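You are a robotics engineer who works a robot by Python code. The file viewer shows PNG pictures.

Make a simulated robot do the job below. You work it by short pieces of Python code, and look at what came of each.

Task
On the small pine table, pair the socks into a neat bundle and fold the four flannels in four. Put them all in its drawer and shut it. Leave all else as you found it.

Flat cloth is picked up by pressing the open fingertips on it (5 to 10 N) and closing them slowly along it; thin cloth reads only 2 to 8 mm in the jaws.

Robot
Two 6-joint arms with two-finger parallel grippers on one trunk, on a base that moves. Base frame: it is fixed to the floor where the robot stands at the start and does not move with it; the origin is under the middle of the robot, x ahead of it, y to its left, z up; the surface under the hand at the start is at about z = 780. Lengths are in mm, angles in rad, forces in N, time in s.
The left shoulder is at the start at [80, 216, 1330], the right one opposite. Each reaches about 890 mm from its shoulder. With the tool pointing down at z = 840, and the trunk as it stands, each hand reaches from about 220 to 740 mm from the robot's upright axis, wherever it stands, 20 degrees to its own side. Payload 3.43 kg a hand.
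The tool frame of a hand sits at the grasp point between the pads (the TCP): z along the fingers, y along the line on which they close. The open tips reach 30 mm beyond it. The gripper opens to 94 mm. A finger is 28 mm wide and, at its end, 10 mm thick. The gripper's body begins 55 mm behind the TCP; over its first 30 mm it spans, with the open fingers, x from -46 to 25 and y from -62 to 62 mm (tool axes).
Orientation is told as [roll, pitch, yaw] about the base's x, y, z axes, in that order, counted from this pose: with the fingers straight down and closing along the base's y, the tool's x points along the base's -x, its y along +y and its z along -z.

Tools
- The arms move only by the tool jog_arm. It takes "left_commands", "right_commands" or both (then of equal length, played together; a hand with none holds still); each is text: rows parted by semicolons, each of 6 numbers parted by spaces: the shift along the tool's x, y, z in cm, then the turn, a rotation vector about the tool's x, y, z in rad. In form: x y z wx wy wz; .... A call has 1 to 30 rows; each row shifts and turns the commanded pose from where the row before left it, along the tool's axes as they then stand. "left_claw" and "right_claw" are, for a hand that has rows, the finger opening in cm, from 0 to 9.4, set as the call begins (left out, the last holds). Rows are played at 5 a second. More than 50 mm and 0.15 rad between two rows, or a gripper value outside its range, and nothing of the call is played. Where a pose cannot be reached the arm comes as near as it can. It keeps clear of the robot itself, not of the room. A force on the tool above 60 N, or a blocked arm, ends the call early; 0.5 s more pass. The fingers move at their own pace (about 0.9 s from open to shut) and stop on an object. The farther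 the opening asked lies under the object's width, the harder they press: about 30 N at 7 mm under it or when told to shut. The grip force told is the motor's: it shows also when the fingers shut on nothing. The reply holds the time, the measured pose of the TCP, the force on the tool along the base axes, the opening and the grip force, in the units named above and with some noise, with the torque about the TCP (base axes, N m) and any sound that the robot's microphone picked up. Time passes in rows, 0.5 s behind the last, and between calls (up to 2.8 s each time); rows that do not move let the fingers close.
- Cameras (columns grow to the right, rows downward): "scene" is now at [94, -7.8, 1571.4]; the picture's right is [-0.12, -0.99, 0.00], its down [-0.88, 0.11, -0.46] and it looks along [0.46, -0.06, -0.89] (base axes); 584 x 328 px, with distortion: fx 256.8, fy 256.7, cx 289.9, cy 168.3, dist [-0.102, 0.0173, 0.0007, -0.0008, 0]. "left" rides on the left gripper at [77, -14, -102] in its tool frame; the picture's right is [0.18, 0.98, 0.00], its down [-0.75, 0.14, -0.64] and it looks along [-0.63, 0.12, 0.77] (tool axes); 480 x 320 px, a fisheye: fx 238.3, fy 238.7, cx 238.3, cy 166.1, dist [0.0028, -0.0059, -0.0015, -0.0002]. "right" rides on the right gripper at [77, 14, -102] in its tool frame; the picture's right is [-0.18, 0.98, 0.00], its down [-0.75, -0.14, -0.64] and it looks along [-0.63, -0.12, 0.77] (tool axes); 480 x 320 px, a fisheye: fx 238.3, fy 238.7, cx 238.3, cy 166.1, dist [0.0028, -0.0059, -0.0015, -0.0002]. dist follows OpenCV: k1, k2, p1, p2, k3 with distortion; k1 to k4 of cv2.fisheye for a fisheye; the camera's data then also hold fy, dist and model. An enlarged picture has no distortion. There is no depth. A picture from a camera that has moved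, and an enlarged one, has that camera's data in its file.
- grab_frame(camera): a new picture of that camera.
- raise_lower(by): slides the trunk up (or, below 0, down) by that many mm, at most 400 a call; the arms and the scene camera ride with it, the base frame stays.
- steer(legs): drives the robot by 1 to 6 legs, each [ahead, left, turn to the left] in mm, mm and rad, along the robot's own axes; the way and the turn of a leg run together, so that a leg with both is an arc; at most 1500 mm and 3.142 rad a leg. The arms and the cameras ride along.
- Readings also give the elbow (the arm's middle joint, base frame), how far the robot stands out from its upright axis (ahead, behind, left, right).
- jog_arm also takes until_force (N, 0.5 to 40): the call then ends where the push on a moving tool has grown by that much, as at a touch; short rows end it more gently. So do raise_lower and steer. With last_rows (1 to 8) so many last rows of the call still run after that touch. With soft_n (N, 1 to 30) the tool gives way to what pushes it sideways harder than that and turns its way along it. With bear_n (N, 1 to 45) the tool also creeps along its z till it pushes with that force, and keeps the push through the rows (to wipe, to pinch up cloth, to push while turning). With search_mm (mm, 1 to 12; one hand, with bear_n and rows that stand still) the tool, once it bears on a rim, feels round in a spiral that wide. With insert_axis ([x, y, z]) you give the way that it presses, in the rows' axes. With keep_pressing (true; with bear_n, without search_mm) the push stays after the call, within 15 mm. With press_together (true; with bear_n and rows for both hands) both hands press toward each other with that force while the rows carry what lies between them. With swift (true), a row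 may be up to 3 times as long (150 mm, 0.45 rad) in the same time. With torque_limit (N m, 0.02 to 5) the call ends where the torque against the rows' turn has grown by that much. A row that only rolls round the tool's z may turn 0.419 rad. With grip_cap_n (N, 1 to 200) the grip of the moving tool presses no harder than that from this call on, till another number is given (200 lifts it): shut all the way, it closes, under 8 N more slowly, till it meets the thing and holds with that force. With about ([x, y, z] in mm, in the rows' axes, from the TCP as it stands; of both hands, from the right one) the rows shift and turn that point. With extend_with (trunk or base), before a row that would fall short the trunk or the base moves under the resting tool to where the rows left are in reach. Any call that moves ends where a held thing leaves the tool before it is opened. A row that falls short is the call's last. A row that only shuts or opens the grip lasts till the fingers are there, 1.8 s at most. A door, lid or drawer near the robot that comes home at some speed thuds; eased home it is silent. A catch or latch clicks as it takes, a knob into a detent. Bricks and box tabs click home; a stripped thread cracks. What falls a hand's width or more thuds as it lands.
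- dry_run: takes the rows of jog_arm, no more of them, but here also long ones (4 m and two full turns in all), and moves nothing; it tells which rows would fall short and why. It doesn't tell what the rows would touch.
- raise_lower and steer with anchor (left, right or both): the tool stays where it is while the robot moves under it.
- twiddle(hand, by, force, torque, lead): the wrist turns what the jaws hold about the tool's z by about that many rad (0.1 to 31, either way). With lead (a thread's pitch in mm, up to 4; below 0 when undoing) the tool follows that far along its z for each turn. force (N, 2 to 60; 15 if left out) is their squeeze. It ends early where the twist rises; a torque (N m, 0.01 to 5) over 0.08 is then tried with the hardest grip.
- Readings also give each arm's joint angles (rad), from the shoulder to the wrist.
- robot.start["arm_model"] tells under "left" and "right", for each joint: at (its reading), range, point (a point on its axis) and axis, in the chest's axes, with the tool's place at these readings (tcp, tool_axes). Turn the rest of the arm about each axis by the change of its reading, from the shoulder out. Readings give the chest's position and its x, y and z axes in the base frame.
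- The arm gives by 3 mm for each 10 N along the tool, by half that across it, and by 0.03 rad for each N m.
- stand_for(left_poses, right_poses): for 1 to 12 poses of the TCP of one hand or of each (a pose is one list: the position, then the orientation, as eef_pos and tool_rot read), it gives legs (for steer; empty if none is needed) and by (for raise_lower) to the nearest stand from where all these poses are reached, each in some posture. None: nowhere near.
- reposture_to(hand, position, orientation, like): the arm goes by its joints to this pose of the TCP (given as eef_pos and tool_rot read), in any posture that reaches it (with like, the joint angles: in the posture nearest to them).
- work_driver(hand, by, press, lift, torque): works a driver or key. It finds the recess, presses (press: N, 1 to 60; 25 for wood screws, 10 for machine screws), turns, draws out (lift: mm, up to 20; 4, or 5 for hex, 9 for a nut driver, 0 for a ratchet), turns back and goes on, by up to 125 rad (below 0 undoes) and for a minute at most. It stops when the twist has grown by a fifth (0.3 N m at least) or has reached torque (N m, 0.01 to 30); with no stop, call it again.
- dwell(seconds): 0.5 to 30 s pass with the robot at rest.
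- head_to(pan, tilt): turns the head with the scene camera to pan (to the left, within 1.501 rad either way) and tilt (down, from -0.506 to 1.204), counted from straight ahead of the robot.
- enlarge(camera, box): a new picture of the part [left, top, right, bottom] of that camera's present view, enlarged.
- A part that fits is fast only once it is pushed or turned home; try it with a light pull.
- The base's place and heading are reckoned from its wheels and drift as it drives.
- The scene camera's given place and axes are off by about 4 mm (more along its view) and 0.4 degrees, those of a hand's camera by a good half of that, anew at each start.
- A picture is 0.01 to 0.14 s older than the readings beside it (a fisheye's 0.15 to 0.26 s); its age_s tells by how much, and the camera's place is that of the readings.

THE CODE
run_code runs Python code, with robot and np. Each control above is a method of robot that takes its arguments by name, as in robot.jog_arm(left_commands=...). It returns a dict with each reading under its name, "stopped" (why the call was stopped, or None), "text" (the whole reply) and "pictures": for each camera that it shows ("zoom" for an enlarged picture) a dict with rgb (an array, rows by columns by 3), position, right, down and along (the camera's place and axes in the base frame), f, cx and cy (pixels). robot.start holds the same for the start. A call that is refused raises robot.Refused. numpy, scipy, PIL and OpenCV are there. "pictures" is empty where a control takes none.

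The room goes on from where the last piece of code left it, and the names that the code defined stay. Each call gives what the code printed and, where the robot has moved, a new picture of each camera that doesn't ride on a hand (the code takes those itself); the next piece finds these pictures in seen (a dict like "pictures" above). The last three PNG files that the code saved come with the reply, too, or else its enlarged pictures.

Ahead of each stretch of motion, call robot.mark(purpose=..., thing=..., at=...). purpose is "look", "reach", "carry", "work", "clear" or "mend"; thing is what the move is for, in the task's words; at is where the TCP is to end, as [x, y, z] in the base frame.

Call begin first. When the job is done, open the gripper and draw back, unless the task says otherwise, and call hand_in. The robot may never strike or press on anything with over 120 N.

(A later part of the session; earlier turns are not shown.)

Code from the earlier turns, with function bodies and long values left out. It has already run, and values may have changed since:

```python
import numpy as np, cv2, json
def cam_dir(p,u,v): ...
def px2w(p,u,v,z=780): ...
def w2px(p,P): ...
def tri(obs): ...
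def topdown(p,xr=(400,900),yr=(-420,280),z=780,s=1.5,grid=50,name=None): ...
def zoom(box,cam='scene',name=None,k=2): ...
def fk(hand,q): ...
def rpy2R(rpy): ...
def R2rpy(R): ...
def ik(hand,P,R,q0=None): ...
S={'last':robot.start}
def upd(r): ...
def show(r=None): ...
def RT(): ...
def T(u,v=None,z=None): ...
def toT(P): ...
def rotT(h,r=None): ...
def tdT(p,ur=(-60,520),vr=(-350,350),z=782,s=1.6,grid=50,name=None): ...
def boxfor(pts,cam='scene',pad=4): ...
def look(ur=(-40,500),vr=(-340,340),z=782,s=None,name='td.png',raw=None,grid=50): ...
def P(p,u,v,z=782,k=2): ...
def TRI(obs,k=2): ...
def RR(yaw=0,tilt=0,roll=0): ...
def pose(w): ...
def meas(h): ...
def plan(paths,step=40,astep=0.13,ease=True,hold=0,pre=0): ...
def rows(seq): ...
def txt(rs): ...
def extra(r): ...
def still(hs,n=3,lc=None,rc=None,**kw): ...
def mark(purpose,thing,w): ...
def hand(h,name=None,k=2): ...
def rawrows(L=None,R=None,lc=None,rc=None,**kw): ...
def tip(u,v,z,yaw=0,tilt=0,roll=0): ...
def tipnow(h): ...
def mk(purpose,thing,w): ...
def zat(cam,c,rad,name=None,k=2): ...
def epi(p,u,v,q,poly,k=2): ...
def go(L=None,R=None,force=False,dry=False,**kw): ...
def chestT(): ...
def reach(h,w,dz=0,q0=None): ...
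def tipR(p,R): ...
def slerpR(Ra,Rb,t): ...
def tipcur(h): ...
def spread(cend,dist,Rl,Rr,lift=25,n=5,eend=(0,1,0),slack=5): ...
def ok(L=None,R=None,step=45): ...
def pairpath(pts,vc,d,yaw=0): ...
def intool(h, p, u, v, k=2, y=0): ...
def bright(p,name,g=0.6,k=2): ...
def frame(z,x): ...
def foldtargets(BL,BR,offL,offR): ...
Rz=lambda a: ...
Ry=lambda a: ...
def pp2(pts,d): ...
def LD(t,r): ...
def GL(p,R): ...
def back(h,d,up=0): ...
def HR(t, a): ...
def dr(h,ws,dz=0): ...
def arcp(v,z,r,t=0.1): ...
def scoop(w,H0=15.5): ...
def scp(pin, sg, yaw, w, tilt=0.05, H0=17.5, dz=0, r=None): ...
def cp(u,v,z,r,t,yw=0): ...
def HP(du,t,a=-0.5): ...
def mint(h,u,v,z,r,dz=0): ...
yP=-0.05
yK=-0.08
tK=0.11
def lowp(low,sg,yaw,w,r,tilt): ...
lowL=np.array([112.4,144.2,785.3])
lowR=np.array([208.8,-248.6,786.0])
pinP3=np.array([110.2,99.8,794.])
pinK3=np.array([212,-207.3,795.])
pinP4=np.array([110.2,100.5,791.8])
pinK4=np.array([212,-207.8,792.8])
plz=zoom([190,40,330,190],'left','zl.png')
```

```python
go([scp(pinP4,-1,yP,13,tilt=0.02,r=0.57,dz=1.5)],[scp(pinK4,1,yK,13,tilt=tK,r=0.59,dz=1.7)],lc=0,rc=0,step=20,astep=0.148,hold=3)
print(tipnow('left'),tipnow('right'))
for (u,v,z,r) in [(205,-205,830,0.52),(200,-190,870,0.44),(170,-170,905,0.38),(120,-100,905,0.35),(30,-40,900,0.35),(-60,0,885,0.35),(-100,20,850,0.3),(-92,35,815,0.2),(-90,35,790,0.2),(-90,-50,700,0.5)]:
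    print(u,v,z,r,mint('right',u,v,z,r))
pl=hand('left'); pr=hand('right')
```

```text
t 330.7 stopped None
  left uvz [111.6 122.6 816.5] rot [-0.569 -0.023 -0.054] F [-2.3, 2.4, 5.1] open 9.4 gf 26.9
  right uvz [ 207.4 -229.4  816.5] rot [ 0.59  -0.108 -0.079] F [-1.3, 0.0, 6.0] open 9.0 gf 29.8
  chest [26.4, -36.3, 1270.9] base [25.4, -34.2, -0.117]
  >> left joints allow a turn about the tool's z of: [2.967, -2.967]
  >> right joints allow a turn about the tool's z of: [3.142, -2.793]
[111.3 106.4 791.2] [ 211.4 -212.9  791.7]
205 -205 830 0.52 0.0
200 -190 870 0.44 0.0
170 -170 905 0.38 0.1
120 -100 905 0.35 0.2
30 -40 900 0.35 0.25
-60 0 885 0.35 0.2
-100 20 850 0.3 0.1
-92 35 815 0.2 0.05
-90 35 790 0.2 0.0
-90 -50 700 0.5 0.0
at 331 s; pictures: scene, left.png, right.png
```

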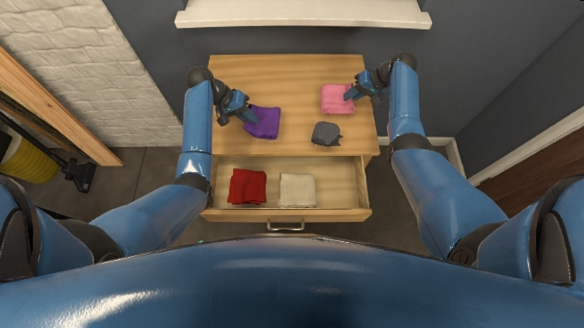

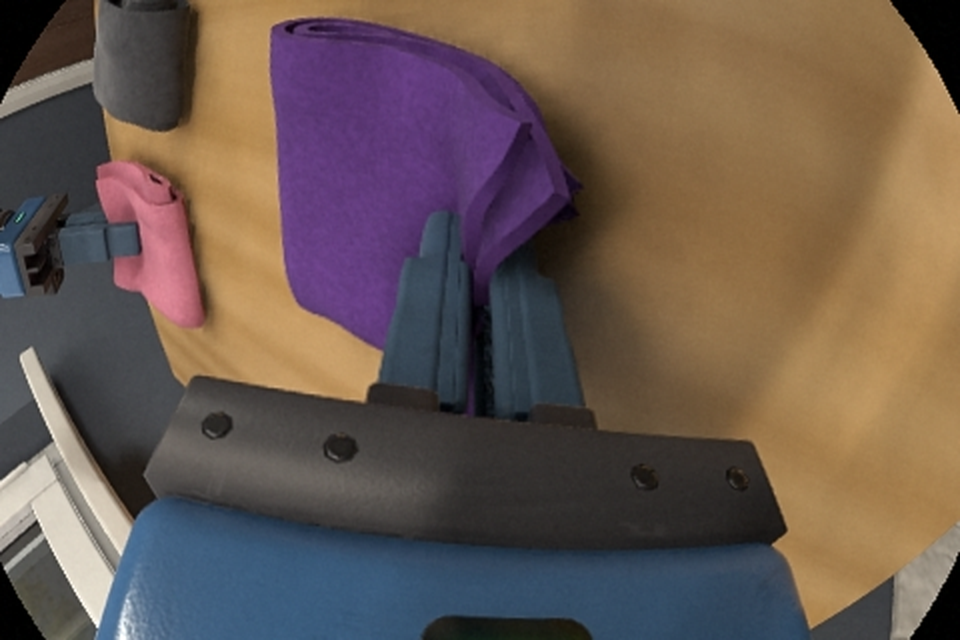

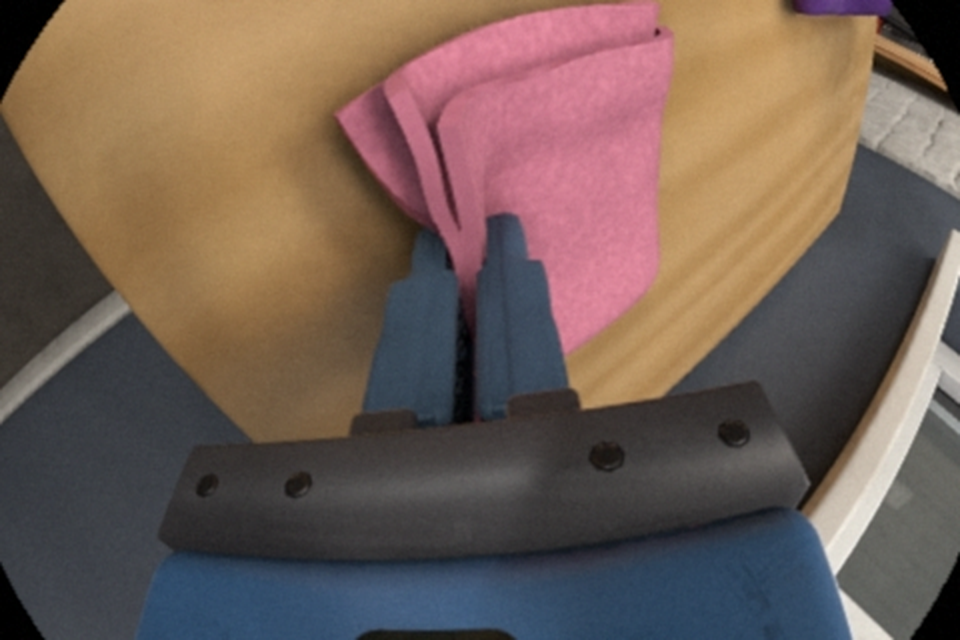

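```python
Wl=[cp(111,102,828,-0.52,0.04,-0.05),cp(110,96,870,-0.44,0.18,-0.04),cp(100,130,902,-0.38,0.32,-0.02),cp(85,175,904,-0.38,0.35)]
Wr=[cp(211,-206,830,0.52,0.1,-0.07),cp(209,-188,870,0.44,0.1,-0.06),cp(202,-135,905,0.38,0.14,-0.03),cp(165,-55,905,0.35,0.18)]
mk('carry','pink flannel',cp(-86,-52,700,0.5,0))
go(Wl,Wr,step=28,hold=1)
pl=hand('left'); pr=hand('right'); ps=zat('scene',[130,60,850],150,'zs.png')
```

```text
t 333.9 stopped None
  left uvz [ 76.2 187.9 930.5] rot [-0.377 -0.347 -0.005] F [0.3, 0.6, 0.7] open 9.4 gf 25.3
  right uvz [160.3 -65.6 931.9] rot [ 0.351 -0.174  0.002] F [-1.2, -0.2, 3.9] open 8.6 gf 30.4
  chest [27.7, -36.5, 1270.9] base [25.4, -34.1, -0.117]
  >> left joints allow a turn about the tool's z of: [2.967, -2.967]
  >> right joints allow a turn about the tool's z of: [2.618, -3.142]
at 334 s; pictures: scene, left.png, right.png, zs.png
```

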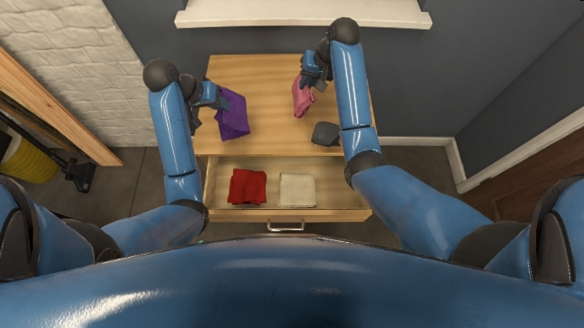

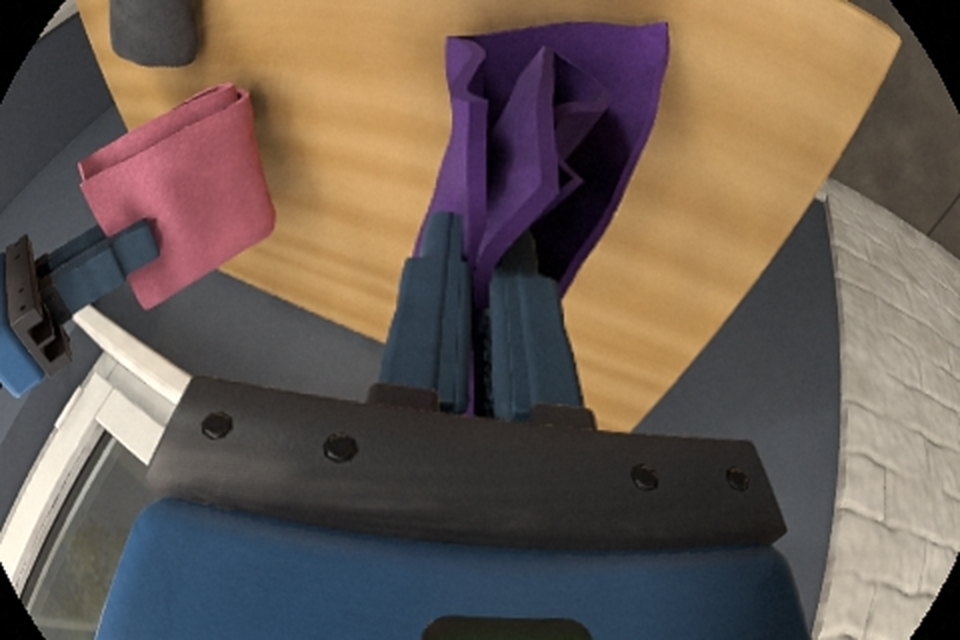

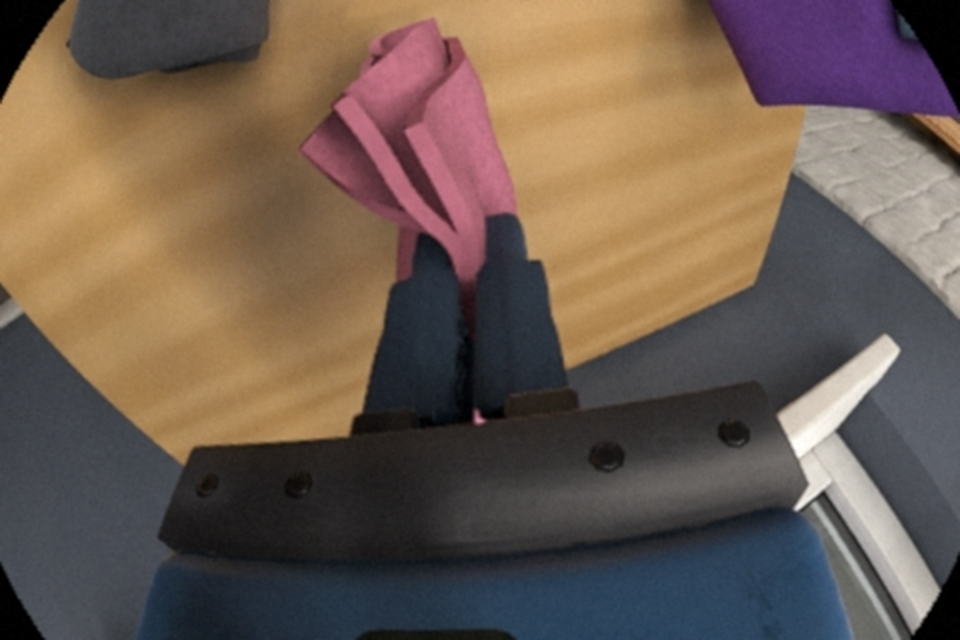

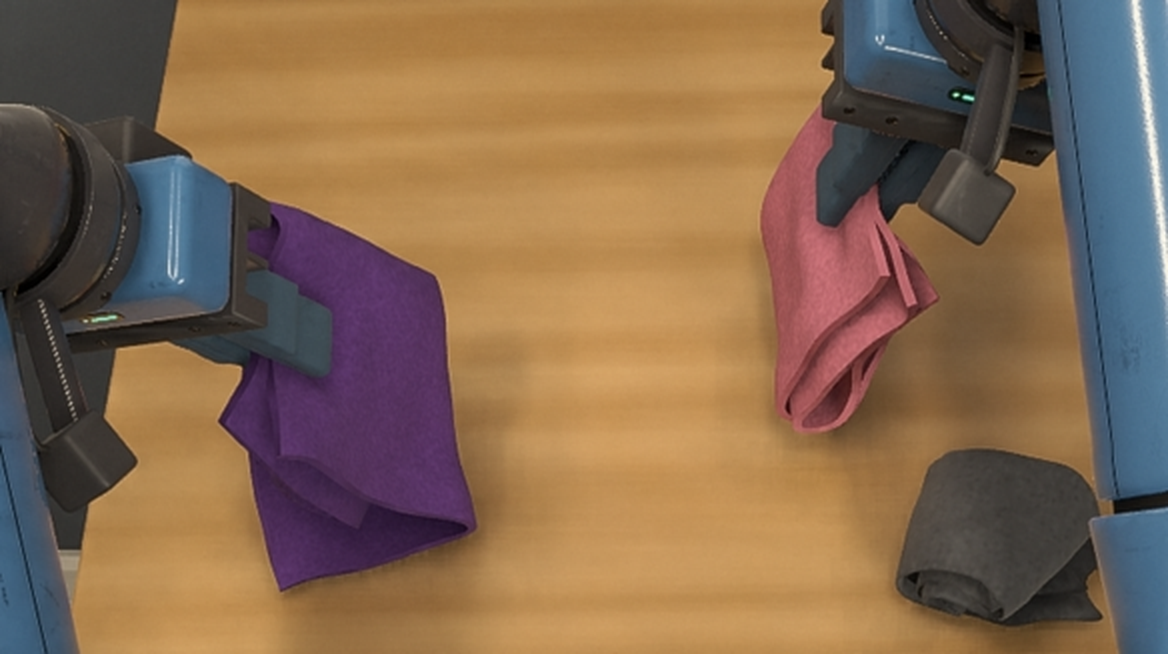

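```python
print('L1 corner',TRI([(ps,282,590),(pl,667,24)]),'spine near',TRI([(ps,475,528),(pl,448,38)]),'inner spine',TRI([(ps,360,525),(pl,545,47)]),'L3 corner',TRI([(ps,220,420),(pl,560,192)]))
print('spine far',TRI([(ps,437,275),(pr,760,103)]),tipnow('left'))
print('pink spine near',TRI([(ps,785,410),(pl,247,92)]),'far',TRI([(ps,765,205),(pl,273,225)]),'L4',TRI([(ps,887,277),(pl,82,181)]),tipnow('right'))
psz=zat('scene',[140,-50,850],60,'zs.png'); prz=zoom([135,0,275,140],'right','zr.png'); plz=zoom([200,0,360,170],'left','zl.png'); bright(plz,'zl.png',0.55)
```

```text
L1 corner (array([ 36.3, 208.8, 785.4]), [2.1, 2.1]) spine near (array([ 62.3, 116. , 801.9]), [0.5, 0.5]) inner spine (array([ 51.2, 166.1, 818.1]), [1.8, 1.8]) L3 corner (array([ 39.2, 200.6, 917.6]), [0.8, 0.8])
spine far (array([162.4, 131.8, 857.6]), [0.7, 0.7]) [ 85.6 176.8 904.3]
pink spine near (array([118. , -29.2, 810.5]), [3.1, 3.1]) far (array([224.2, -20.9, 831.5]), [3.0, 3.0]) L4 (array([106.5, -69.3, 923.6]), [0.4, 0.4]) [165.1 -55.3 904.2]
at 334 s; pictures: zs.png, zr.png, zl.png
```

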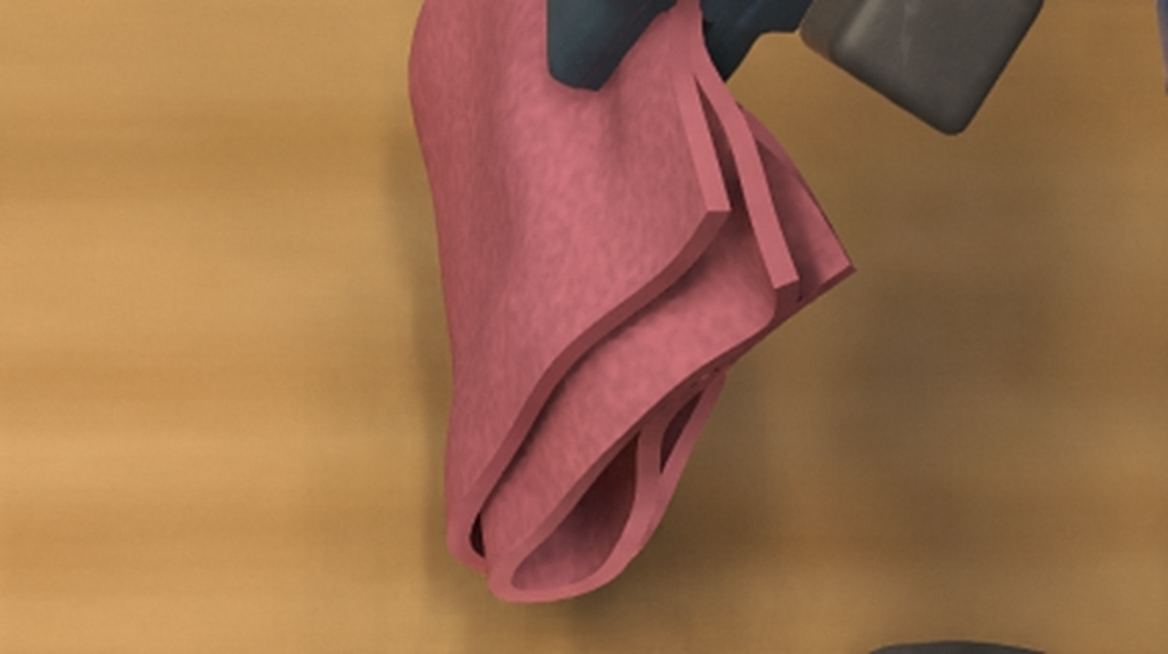

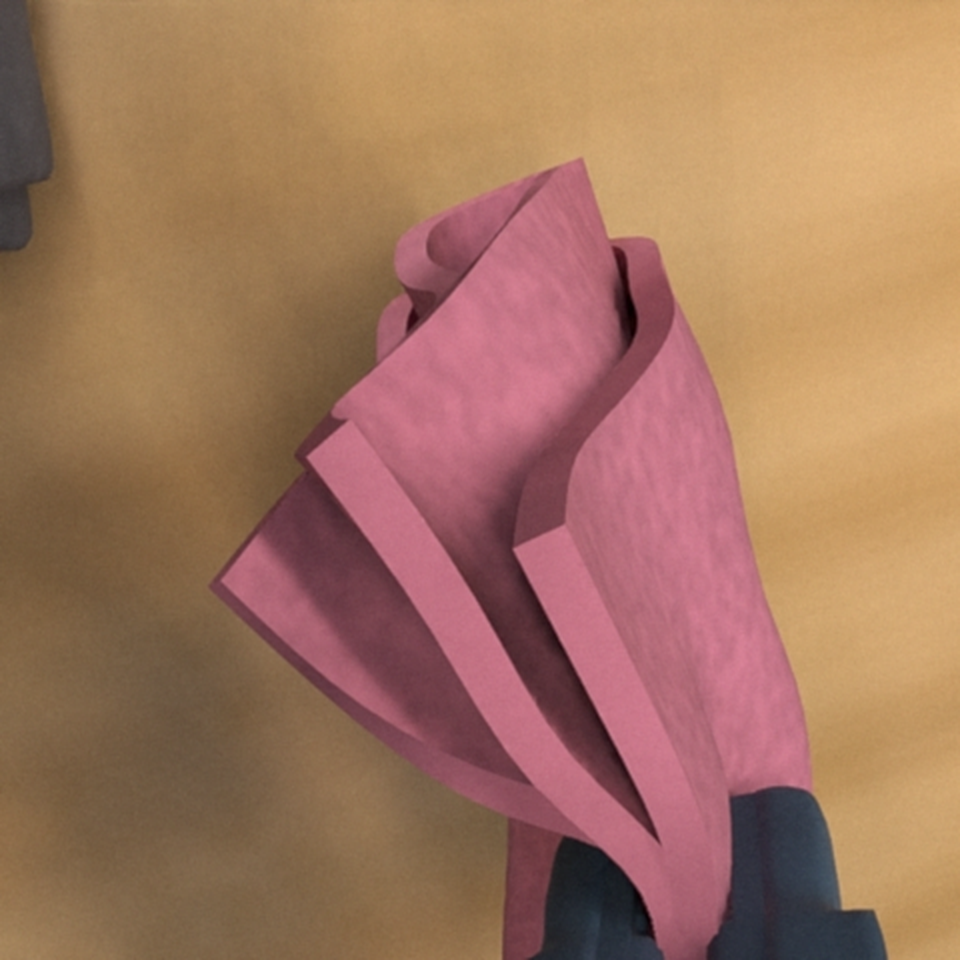

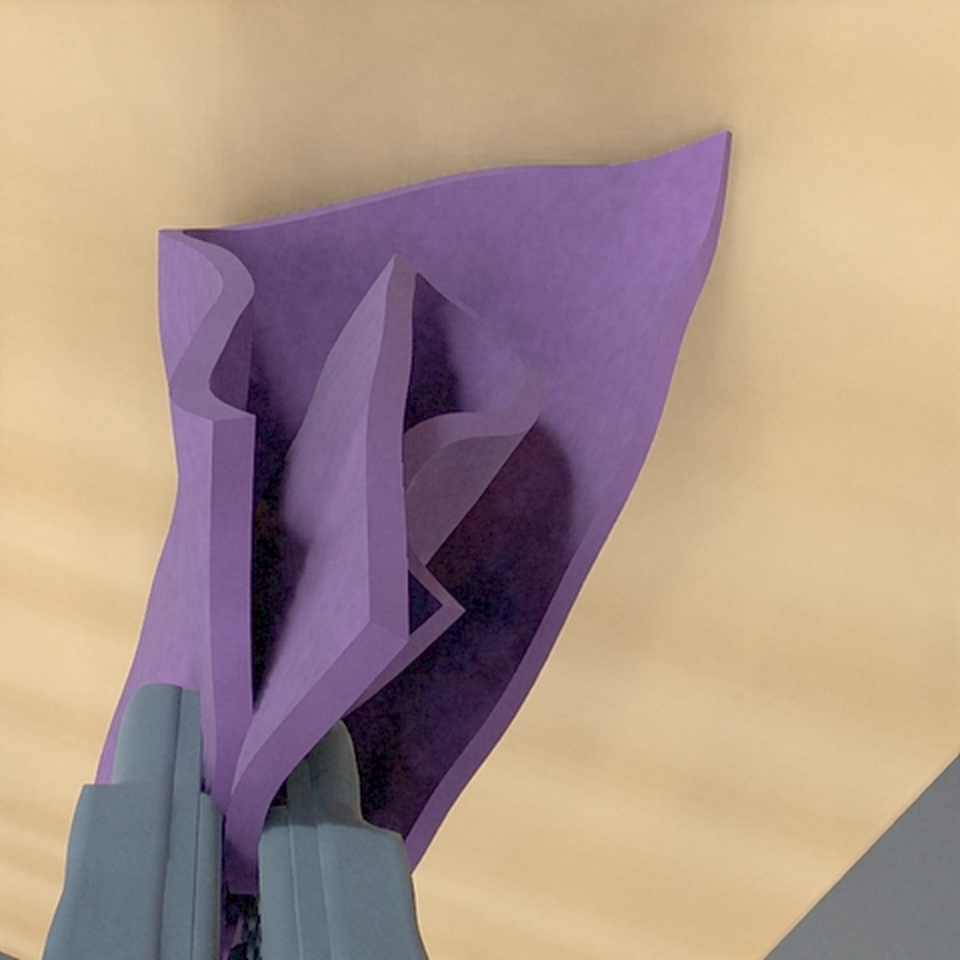

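```python
Wl=[cp(97,174,880,-0.41,0.24),cp(104,181,850,-0.46,0.12),cp(107,192,822,-0.52,0.05),cp(108,199,805,-0.56,0.02),cp(108,203,797,-0.58,0.02)]
Wr=[cp(110,-30,905,0.35,0.24),cp(10,-15,900,0.35,0.27),cp(-75,0,880,0.33,0.22),cp(-96,8,842,0.26,0.1),cp(-88,8,803,0.2,0.02)]
mk('mend','purple flannel',Wl[-1])
go(Wl,Wr,step=34,hold=1)
print(tipnow('left'),tipnow('right'))
pl=hand('left'); pr=hand('right'); ps=zat('scene',[100,170,800],100,'zs.png')
```

```text
t 337.0 stopped None
  left uvz [108.  220.6 823.7] rot [-0.576 -0.023 -0.   ] F [-1.9, 0.2, 4.8] open 9.0 gf 24.4
  right uvz [-88.3   2.2 831.9] rot [ 0.202 -0.023  0.004] F [-1.3, 0.3, 2.4] open 8.6 gf 30.1
  chest [27.0, -36.7, 1270.9] base [25.4, -34.2, -0.117]
  >> left joints allow a turn about the tool's z of: [2.793, -2.967]
  >> right joints allow a turn about the tool's z of: [2.269, -3.491]
[108.6 204.3 798.5] [-87.6   8.2 802.5]
at 338 s; pictures: scene, left.png, right.png, zs.png
```

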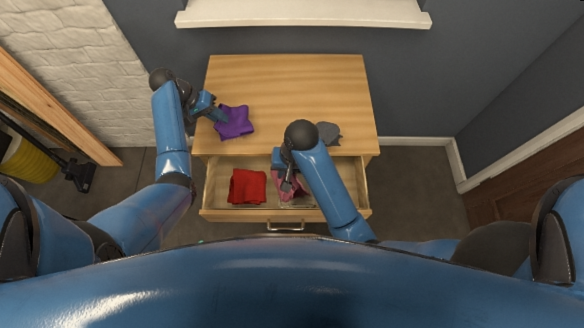

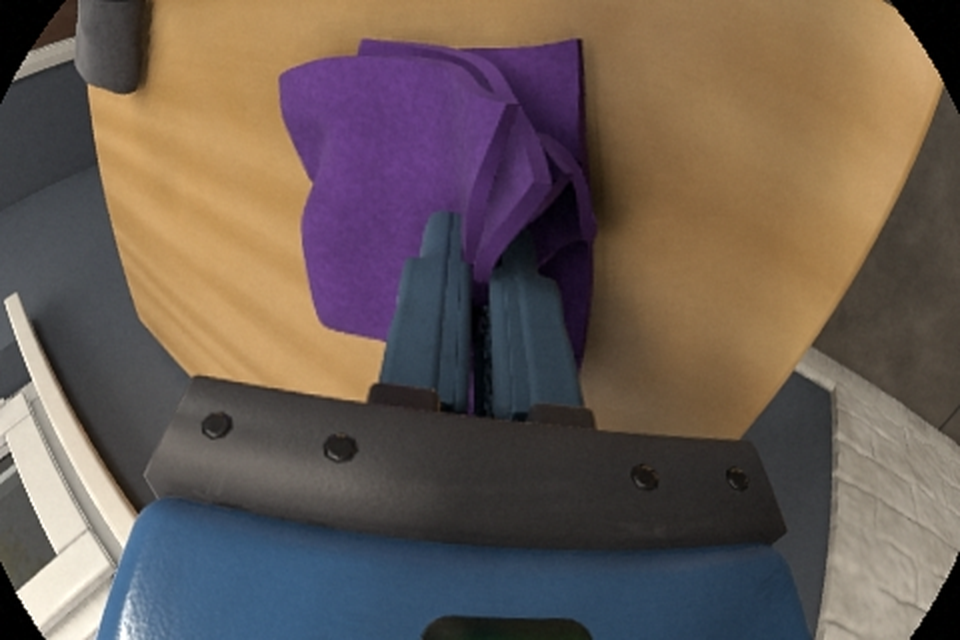

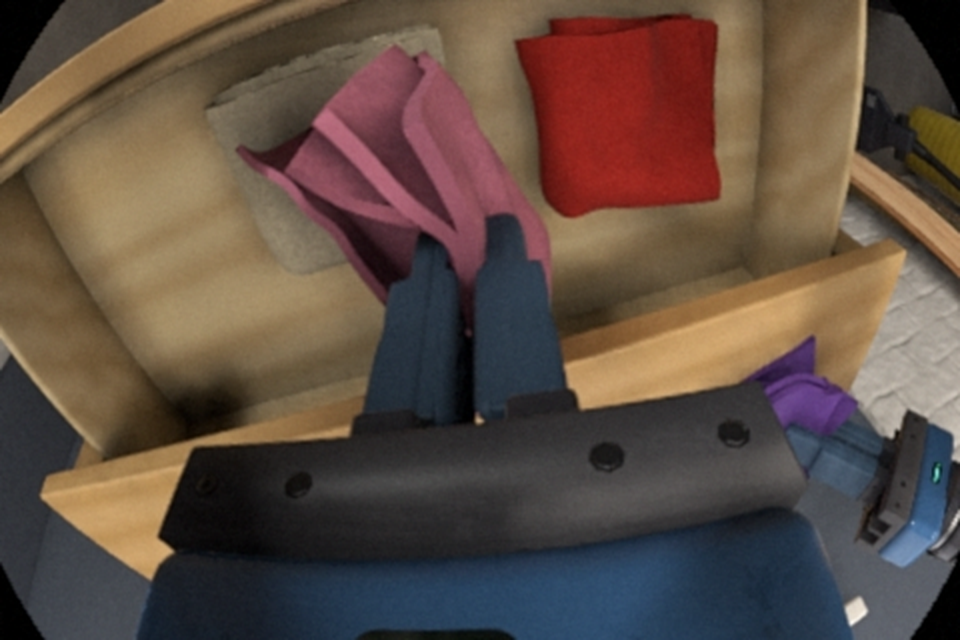

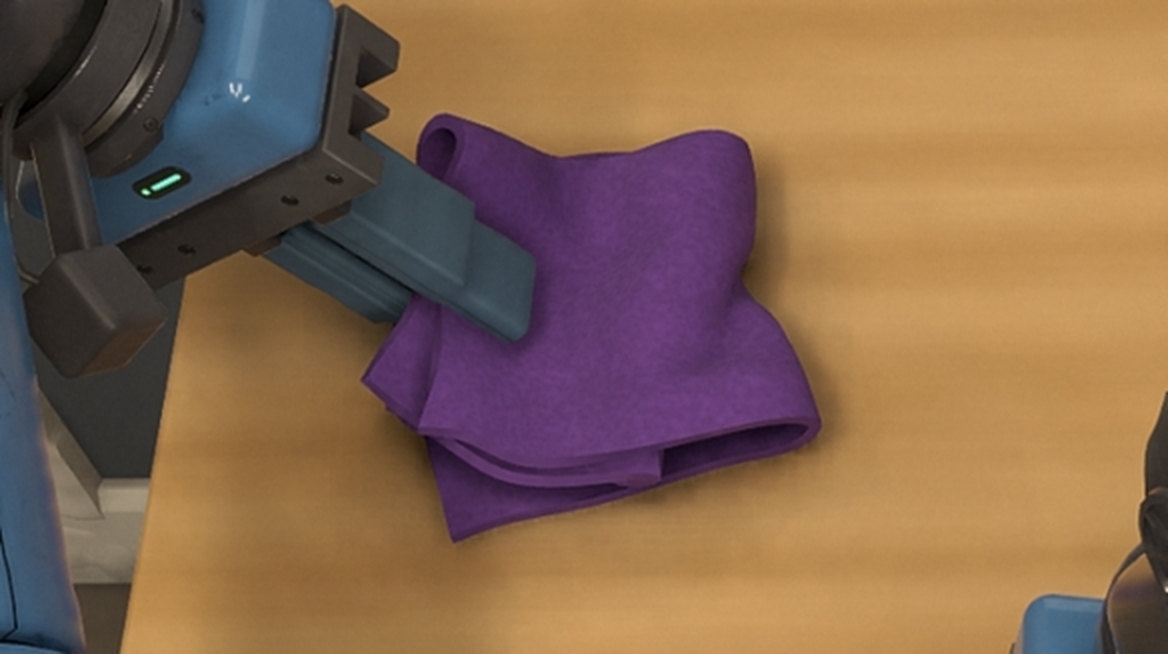

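```python
psk=zat('scene',[-90,-10,740],85,'zs.png'); prz=zoom([100,5,290,175],'right','zr.png'); bright(prz,'zr.png',0.7)
```

```text
at 338 s; pictures: zs.png, zr.png
```

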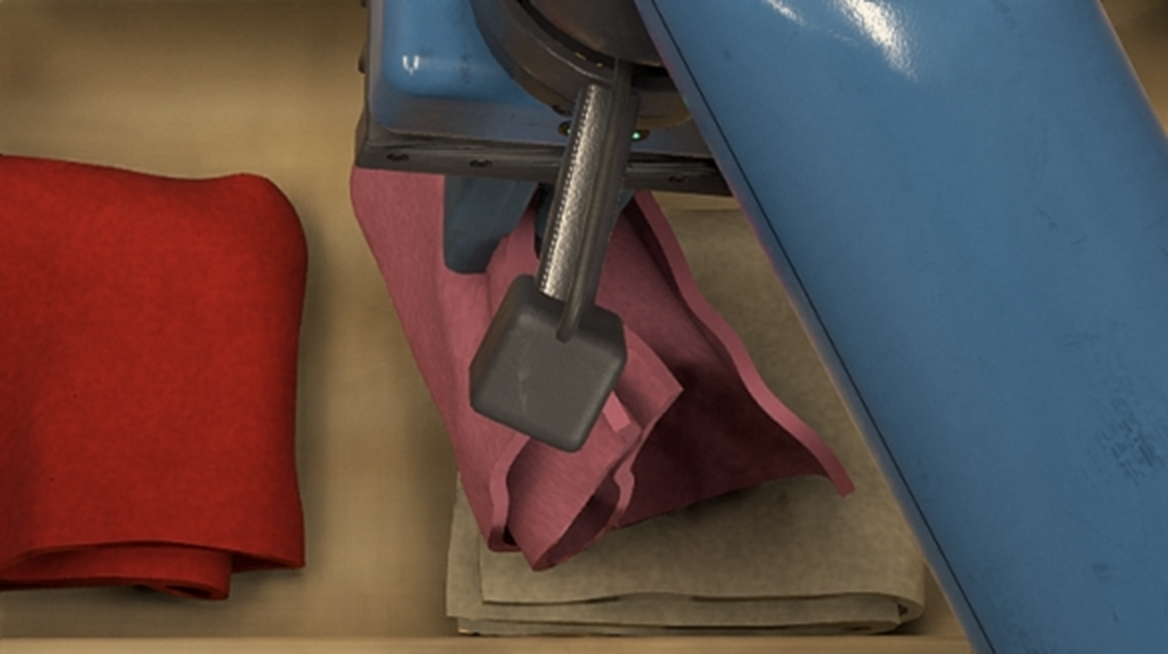

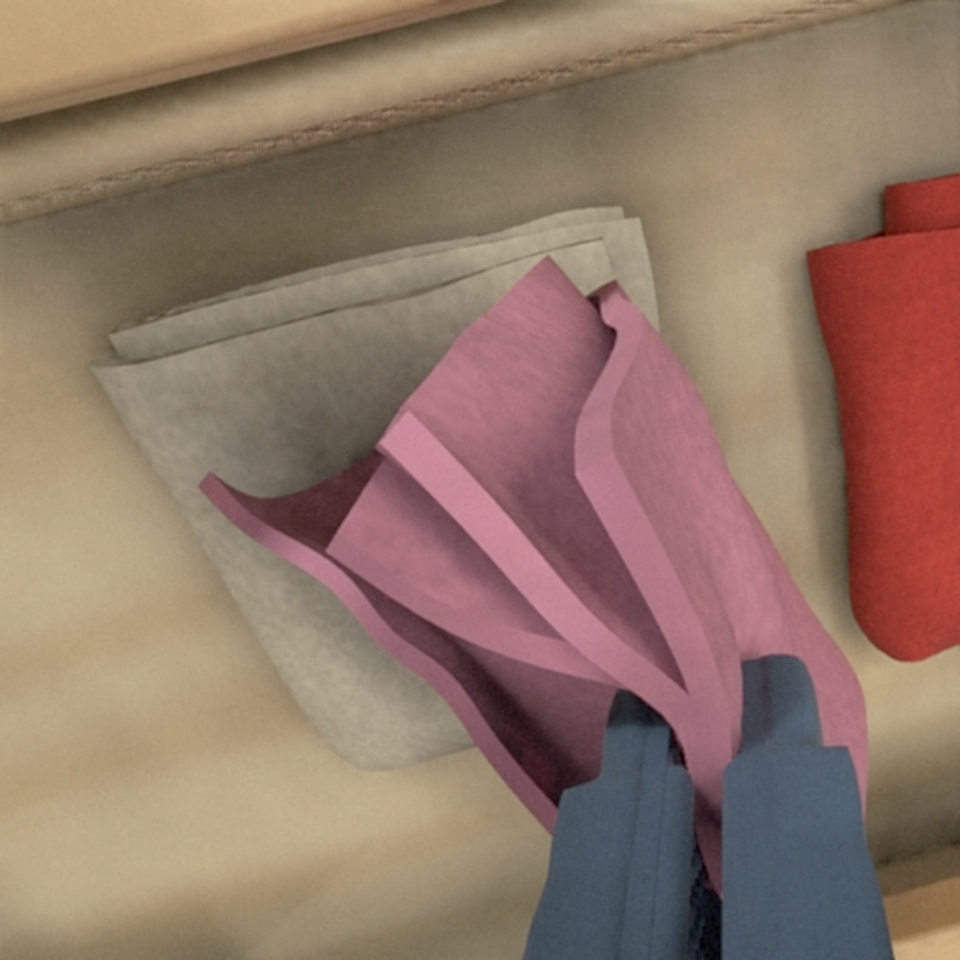

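```python
print('L1 corner',TRI([(psk,848,493),(prz,205,478)]))
print('outer spine near',TRI([(psk,495,548),(prz,613,283)]),'inner spine near',TRI([(psk,540,570),(prz,548,256)]))
print('L2 corner',TRI([(psk,682,388),(prz,329,549)]),'L3',TRI([(psk,622,428),(prz,390,435)]))
print('far spine',TRI([(psk,352,185),(prz,862,700)]),'L1 edge mid',TRI([(psk,745,385),(prz,345,590)]), TRI([(psk,650,200),(prz,548,825)]))
print('L1 near edge low',TRI([(psk,790,477),(prz,265,498)]))
```

```text
L1 corner (array([-128.6,  -77.6,  724. ]), [0.1, 0.1])
outer spine near (array([-144.7,   12.5,  728.3]), [0.8, 0.8]) inner spine near (array([-151.7,    1.2,  732.9]), [0.5, 0.5])
L2 corner (array([-139.3,  -31.8,  833.1]), [0.3, 0.3]) L3 (array([-151. ,  -19. ,  842.9]), [1.1, 1.1])
far spine (array([-45.5,  51.9, 734.2]), [0.6, 0.6]) L1 edge mid (array([-114.8,  -49.4,  768.4]), [0.1, 0.1]) (array([-80.9, -25.3, 805.6]), [0.3, 0.3])
L1 near edge low (array([-127.7,  -62.5,  740. ]), [1.9, 1.9])
at 338 s; pictures: none, as the robot has not moved
```

```python
Wr=[cp(-86,2,790,0.23,0.0,-0.1),cp(-86,-4,774,0.27,0.0,-0.15),cp(-86,-18,757,0.33,0.0,-0.13)]
mk('carry','pink flannel',cp(-86,-70,695,0.52,0))
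go(None,Wr,step=14,hold=1)
pr=hand('right'); psk=zat('scene',[-90,-30,710],85,'zs.png'); prz=zoom([100,5,290,175],'right','zr.png'); bright(prz,'zr.png',0.7)
```

```text
t 339.1 stopped None
  left uvz [108.  220.8 823.8] rot [-0.576 -0.023 -0.   ] F [-1.7, 0.3, 4.5] open 9.0 gf 24.8
  right uvz [-87.3 -27.6 784.8] rot [ 0.33   0.    -0.133] F [0.0, -0.8, 2.8] open 8.6 gf 30.2
  chest [27.0, -36.7, 1270.9] base [25.4, -34.1, -0.117]
  >> right joints allow a turn about the tool's z of: [2.269, -3.491]
at 339 s; pictures: scene, right.png, zs.png, zr.png
```

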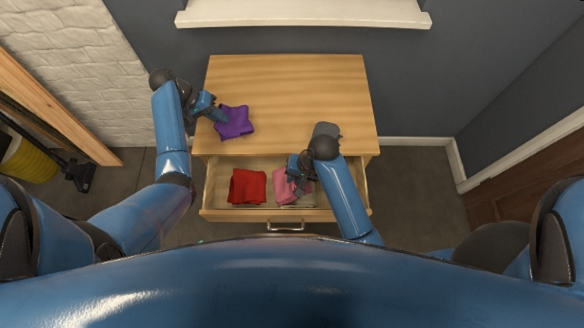

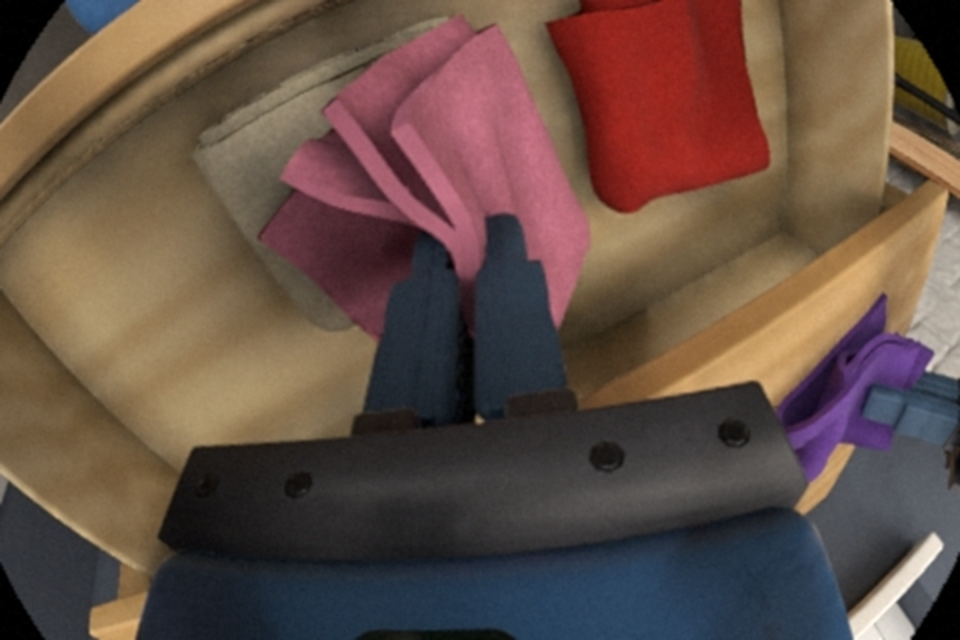

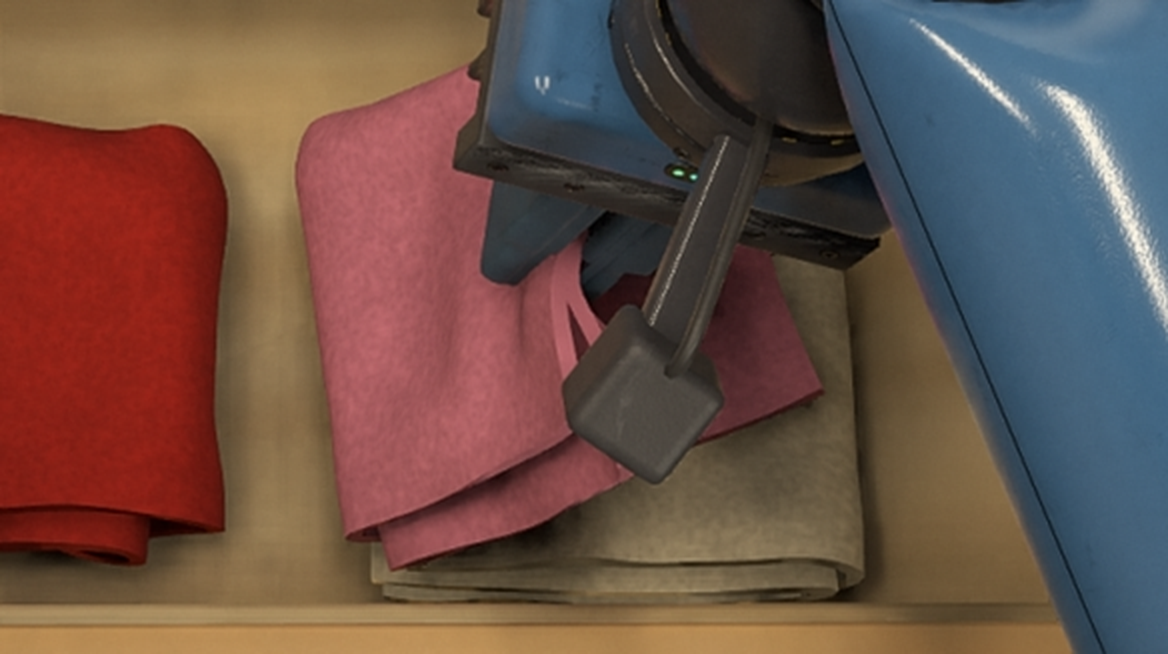

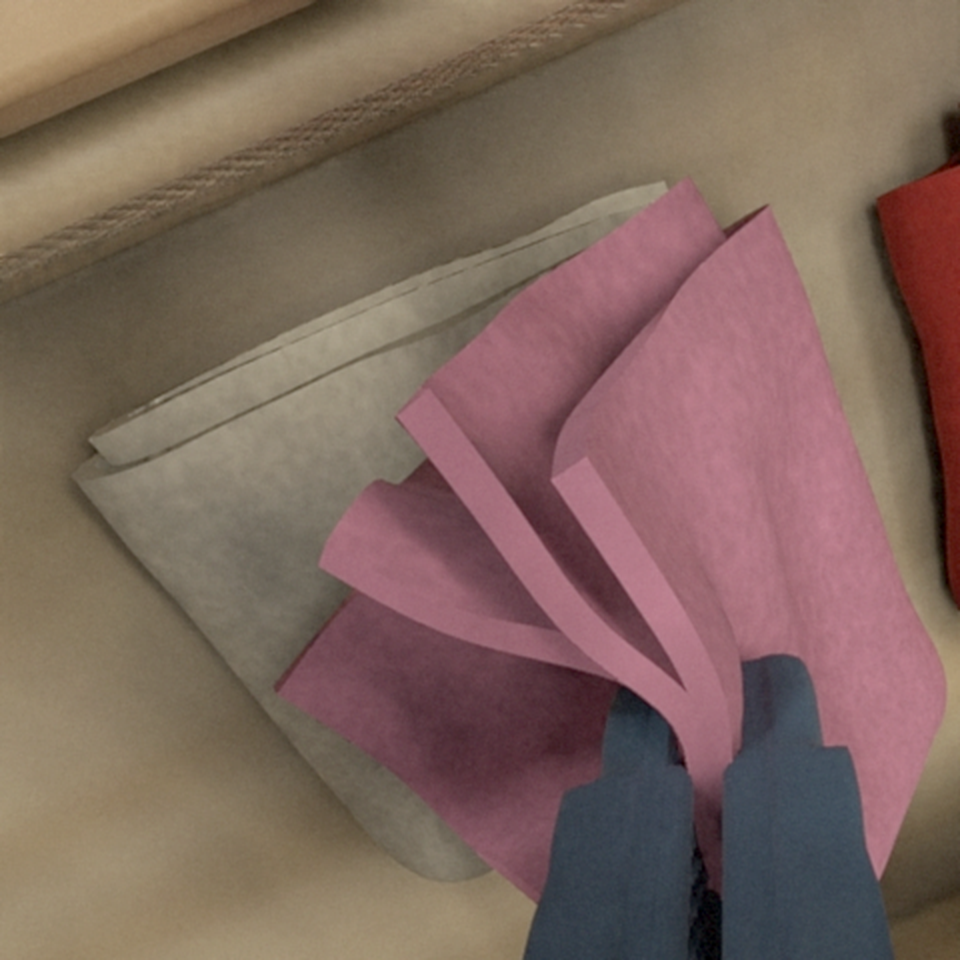

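```python
print('L1 corner',TRI([(psk,823,390),(prz,277,690)]),P(prz,277,690,690))
print('outer spine near',TRI([(psk,345,540),(prz,769,205)]),'inner',TRI([(psk,390,570),(prz,692,178)]))
print('far spine',TRI([(psk,300,150),(prz,944,690)]))
print('L1 right edge',P(prz,400,778,690),P(prz,535,900,695),P(psk,772,255,695),'L1 near edge',P(prz,345,600,690),P(psk,700,442,690))
print('far edge',P(psk,468,67,740),P(psk,468,67,720), tipnow('right'))
```

```text
L1 corner (array([-106.8,  -89.1,  708.2]), [0.5, 0.5]) [-101.4  -94.3  690. ]
outer spine near (array([-143.7,   33.1,  696. ]), [1.3, 1.3]) inner (array([-151.7,   21.1,  695.8]), [1.7, 1.7])
far spine (array([-34.9,  47.7, 700.2]), [0.6, 0.6])
L1 right edge [-71.5 -83.5 690. ] [-26.9 -71.5 695. ] [-63.8 -78.3 695. ] L1 near edge [-112.   -72.1  690. ] [-114.3  -58.2  690. ]
far edge [-29.2   2.3 740. ] [-20.    2.6 720. ] [-86.  -17.9 756.4]
at 339 s; pictures: none, as the robot has not moved
```

```python
Wr=[cp(-86,-4,776,0.27,0.0,-0.15),cp(-86,2,800,0.22,0.02,-0.22),cp(-86,-2,800,0.22,0.02,-0.38),cp(-86,-8,776,0.27,0.0,-0.38),cp(-86,-22,757,0.33,0.0,-0.3)]
mk('mend','pink flannel',Wr[-1])
go(None,Wr,step=14,astep=0.08,hold=1)
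pr=hand('right'); psk=zat('scene',[-90,-30,710],85,'zs.png'); prz=zoom([100,5,290,175],'right','zr.png'); bright(prz,'zr.png',0.7)
```

```text
t 341.7 stopped None
  left uvz [108.  220.7 823.9] rot [-0.576 -0.023 -0.   ] F [-1.7, 0.3, 4.4] open 9.0 gf 24.9
  right uvz [-88.9 -31.2 785.5] rot [ 0.328  0.002 -0.304] F [-1.9, -2.4, 0.3] open 8.6 gf 30.0
  chest [26.9, -36.8, 1270.9] base [25.4, -34.1, -0.117]
  >> right joints allow a turn about the tool's z of: [2.094, -3.665]
at 342 s; pictures: scene, right.png, zs.png, zr.png
```

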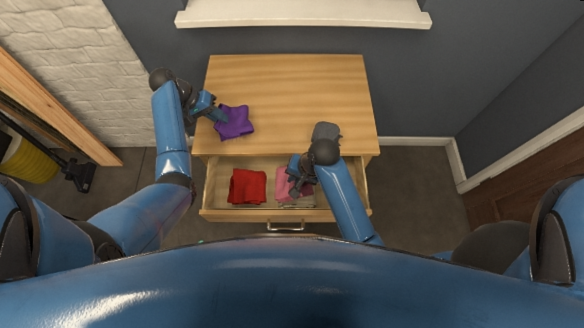

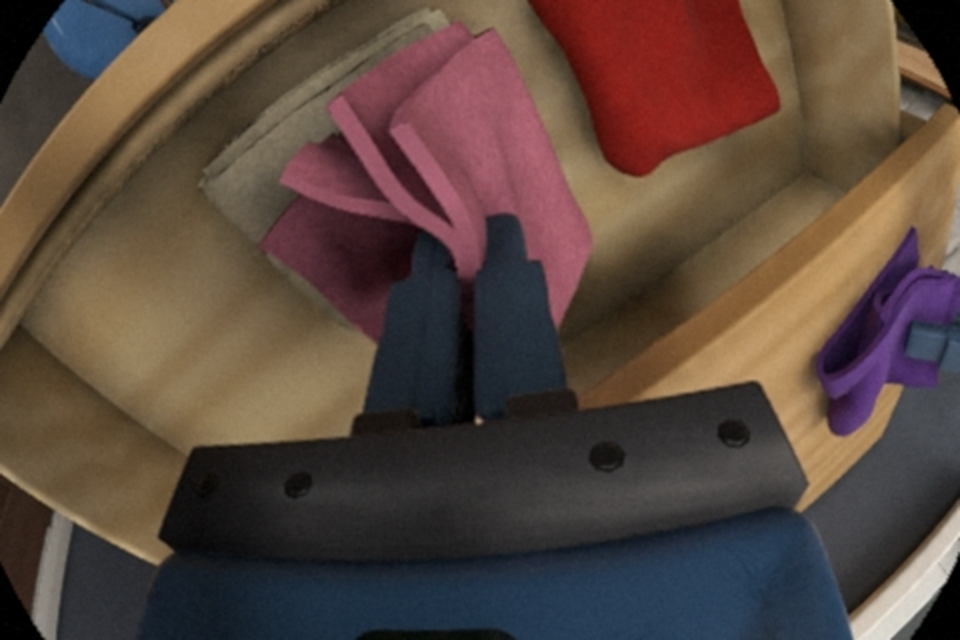

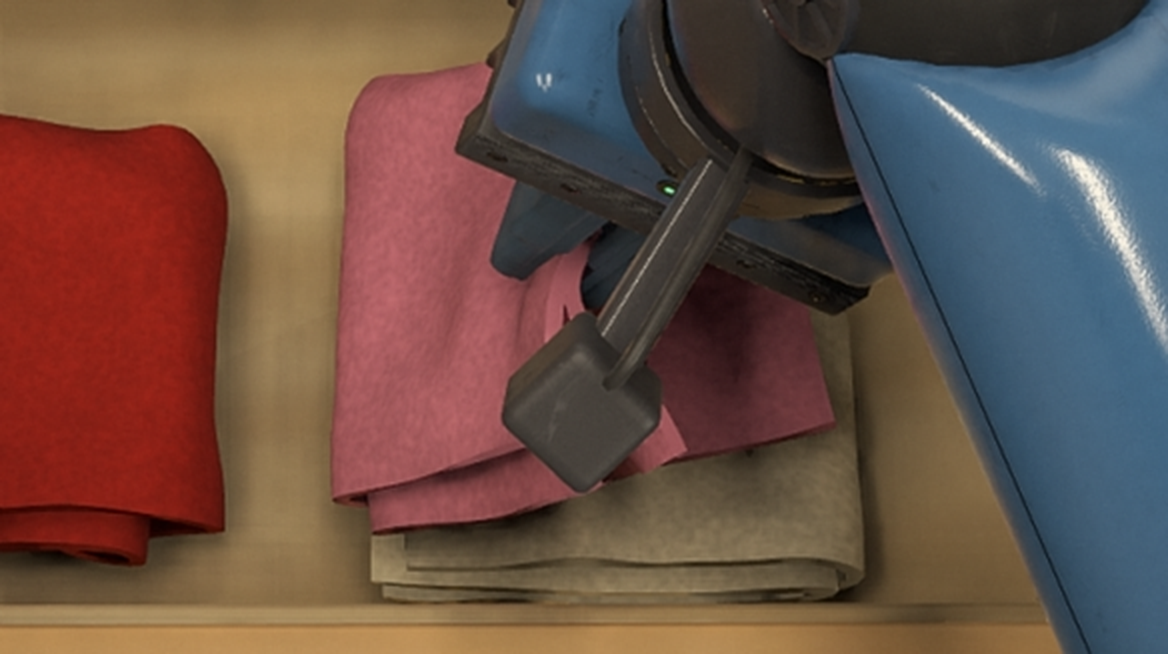

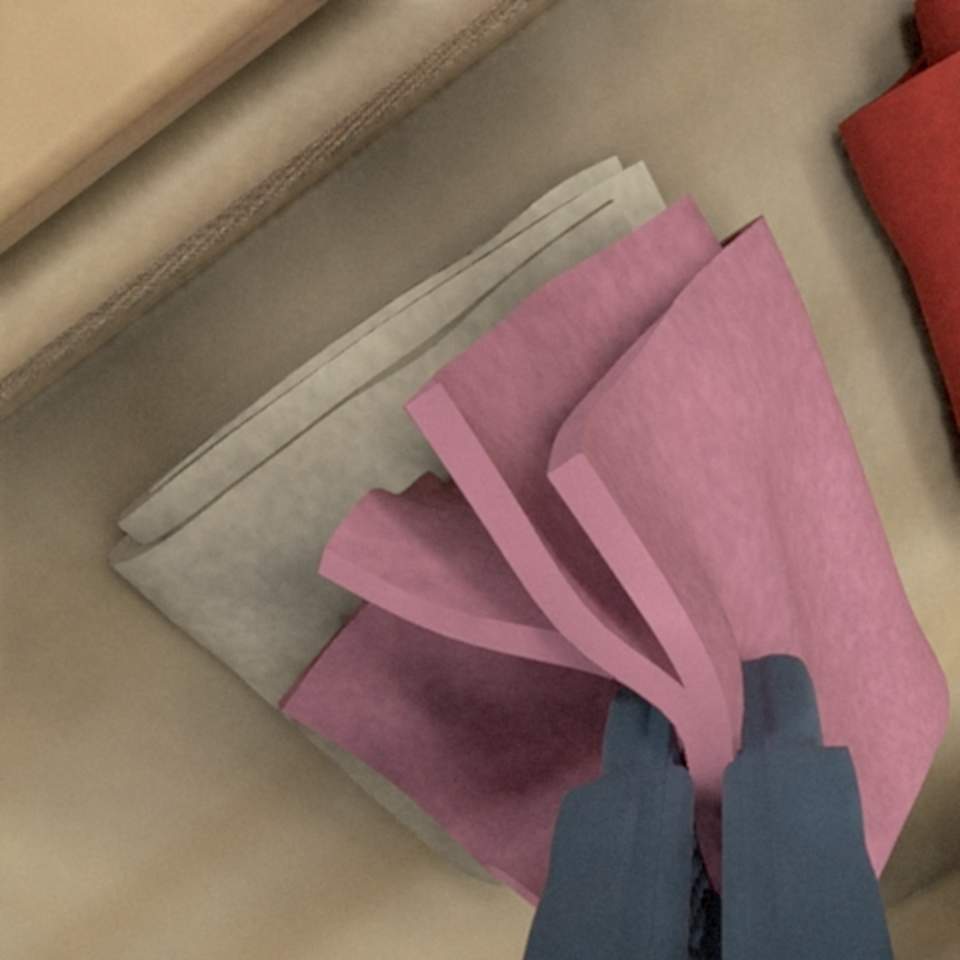

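```python
Wr=[cp(-83,-34,738,0.4,0.0,-0.18),cp(-78,-47,716,0.48,0.0,-0.05),cp(-74,-55,700,0.54,0.0,0.04)]
mk('carry','pink flannel',Wr[-1])
go(None,Wr,step=14,astep=0.08,hold=2)
print(tipnow('right'),S['last']['right_mean force'])
pr=hand('right'); psk=zat('scene',[-90,-30,700],85,'zs.png')
```

```text
t 343.9 stopped None
  left uvz [108.  220.8 823.9] rot [-0.576 -0.023 -0.   ] F [-1.6, 0.4, 4.4] open 9.0 gf 25.0
  right uvz [-73.9 -70.4 725.7] rot [ 0.539 -0.002  0.035] F [-2.3, -0.1, 2.6] open 8.3 gf 30.5
  chest [26.8, -36.7, 1270.9] base [25.4, -34.1, -0.117]
  >> right joints allow a turn about the tool's z of: [2.793, -3.142]
[-74.4 -55.  700. ] [-2.08, 0.03, 2.51]
at 344 s; pictures: scene, right.png, zs.png
```

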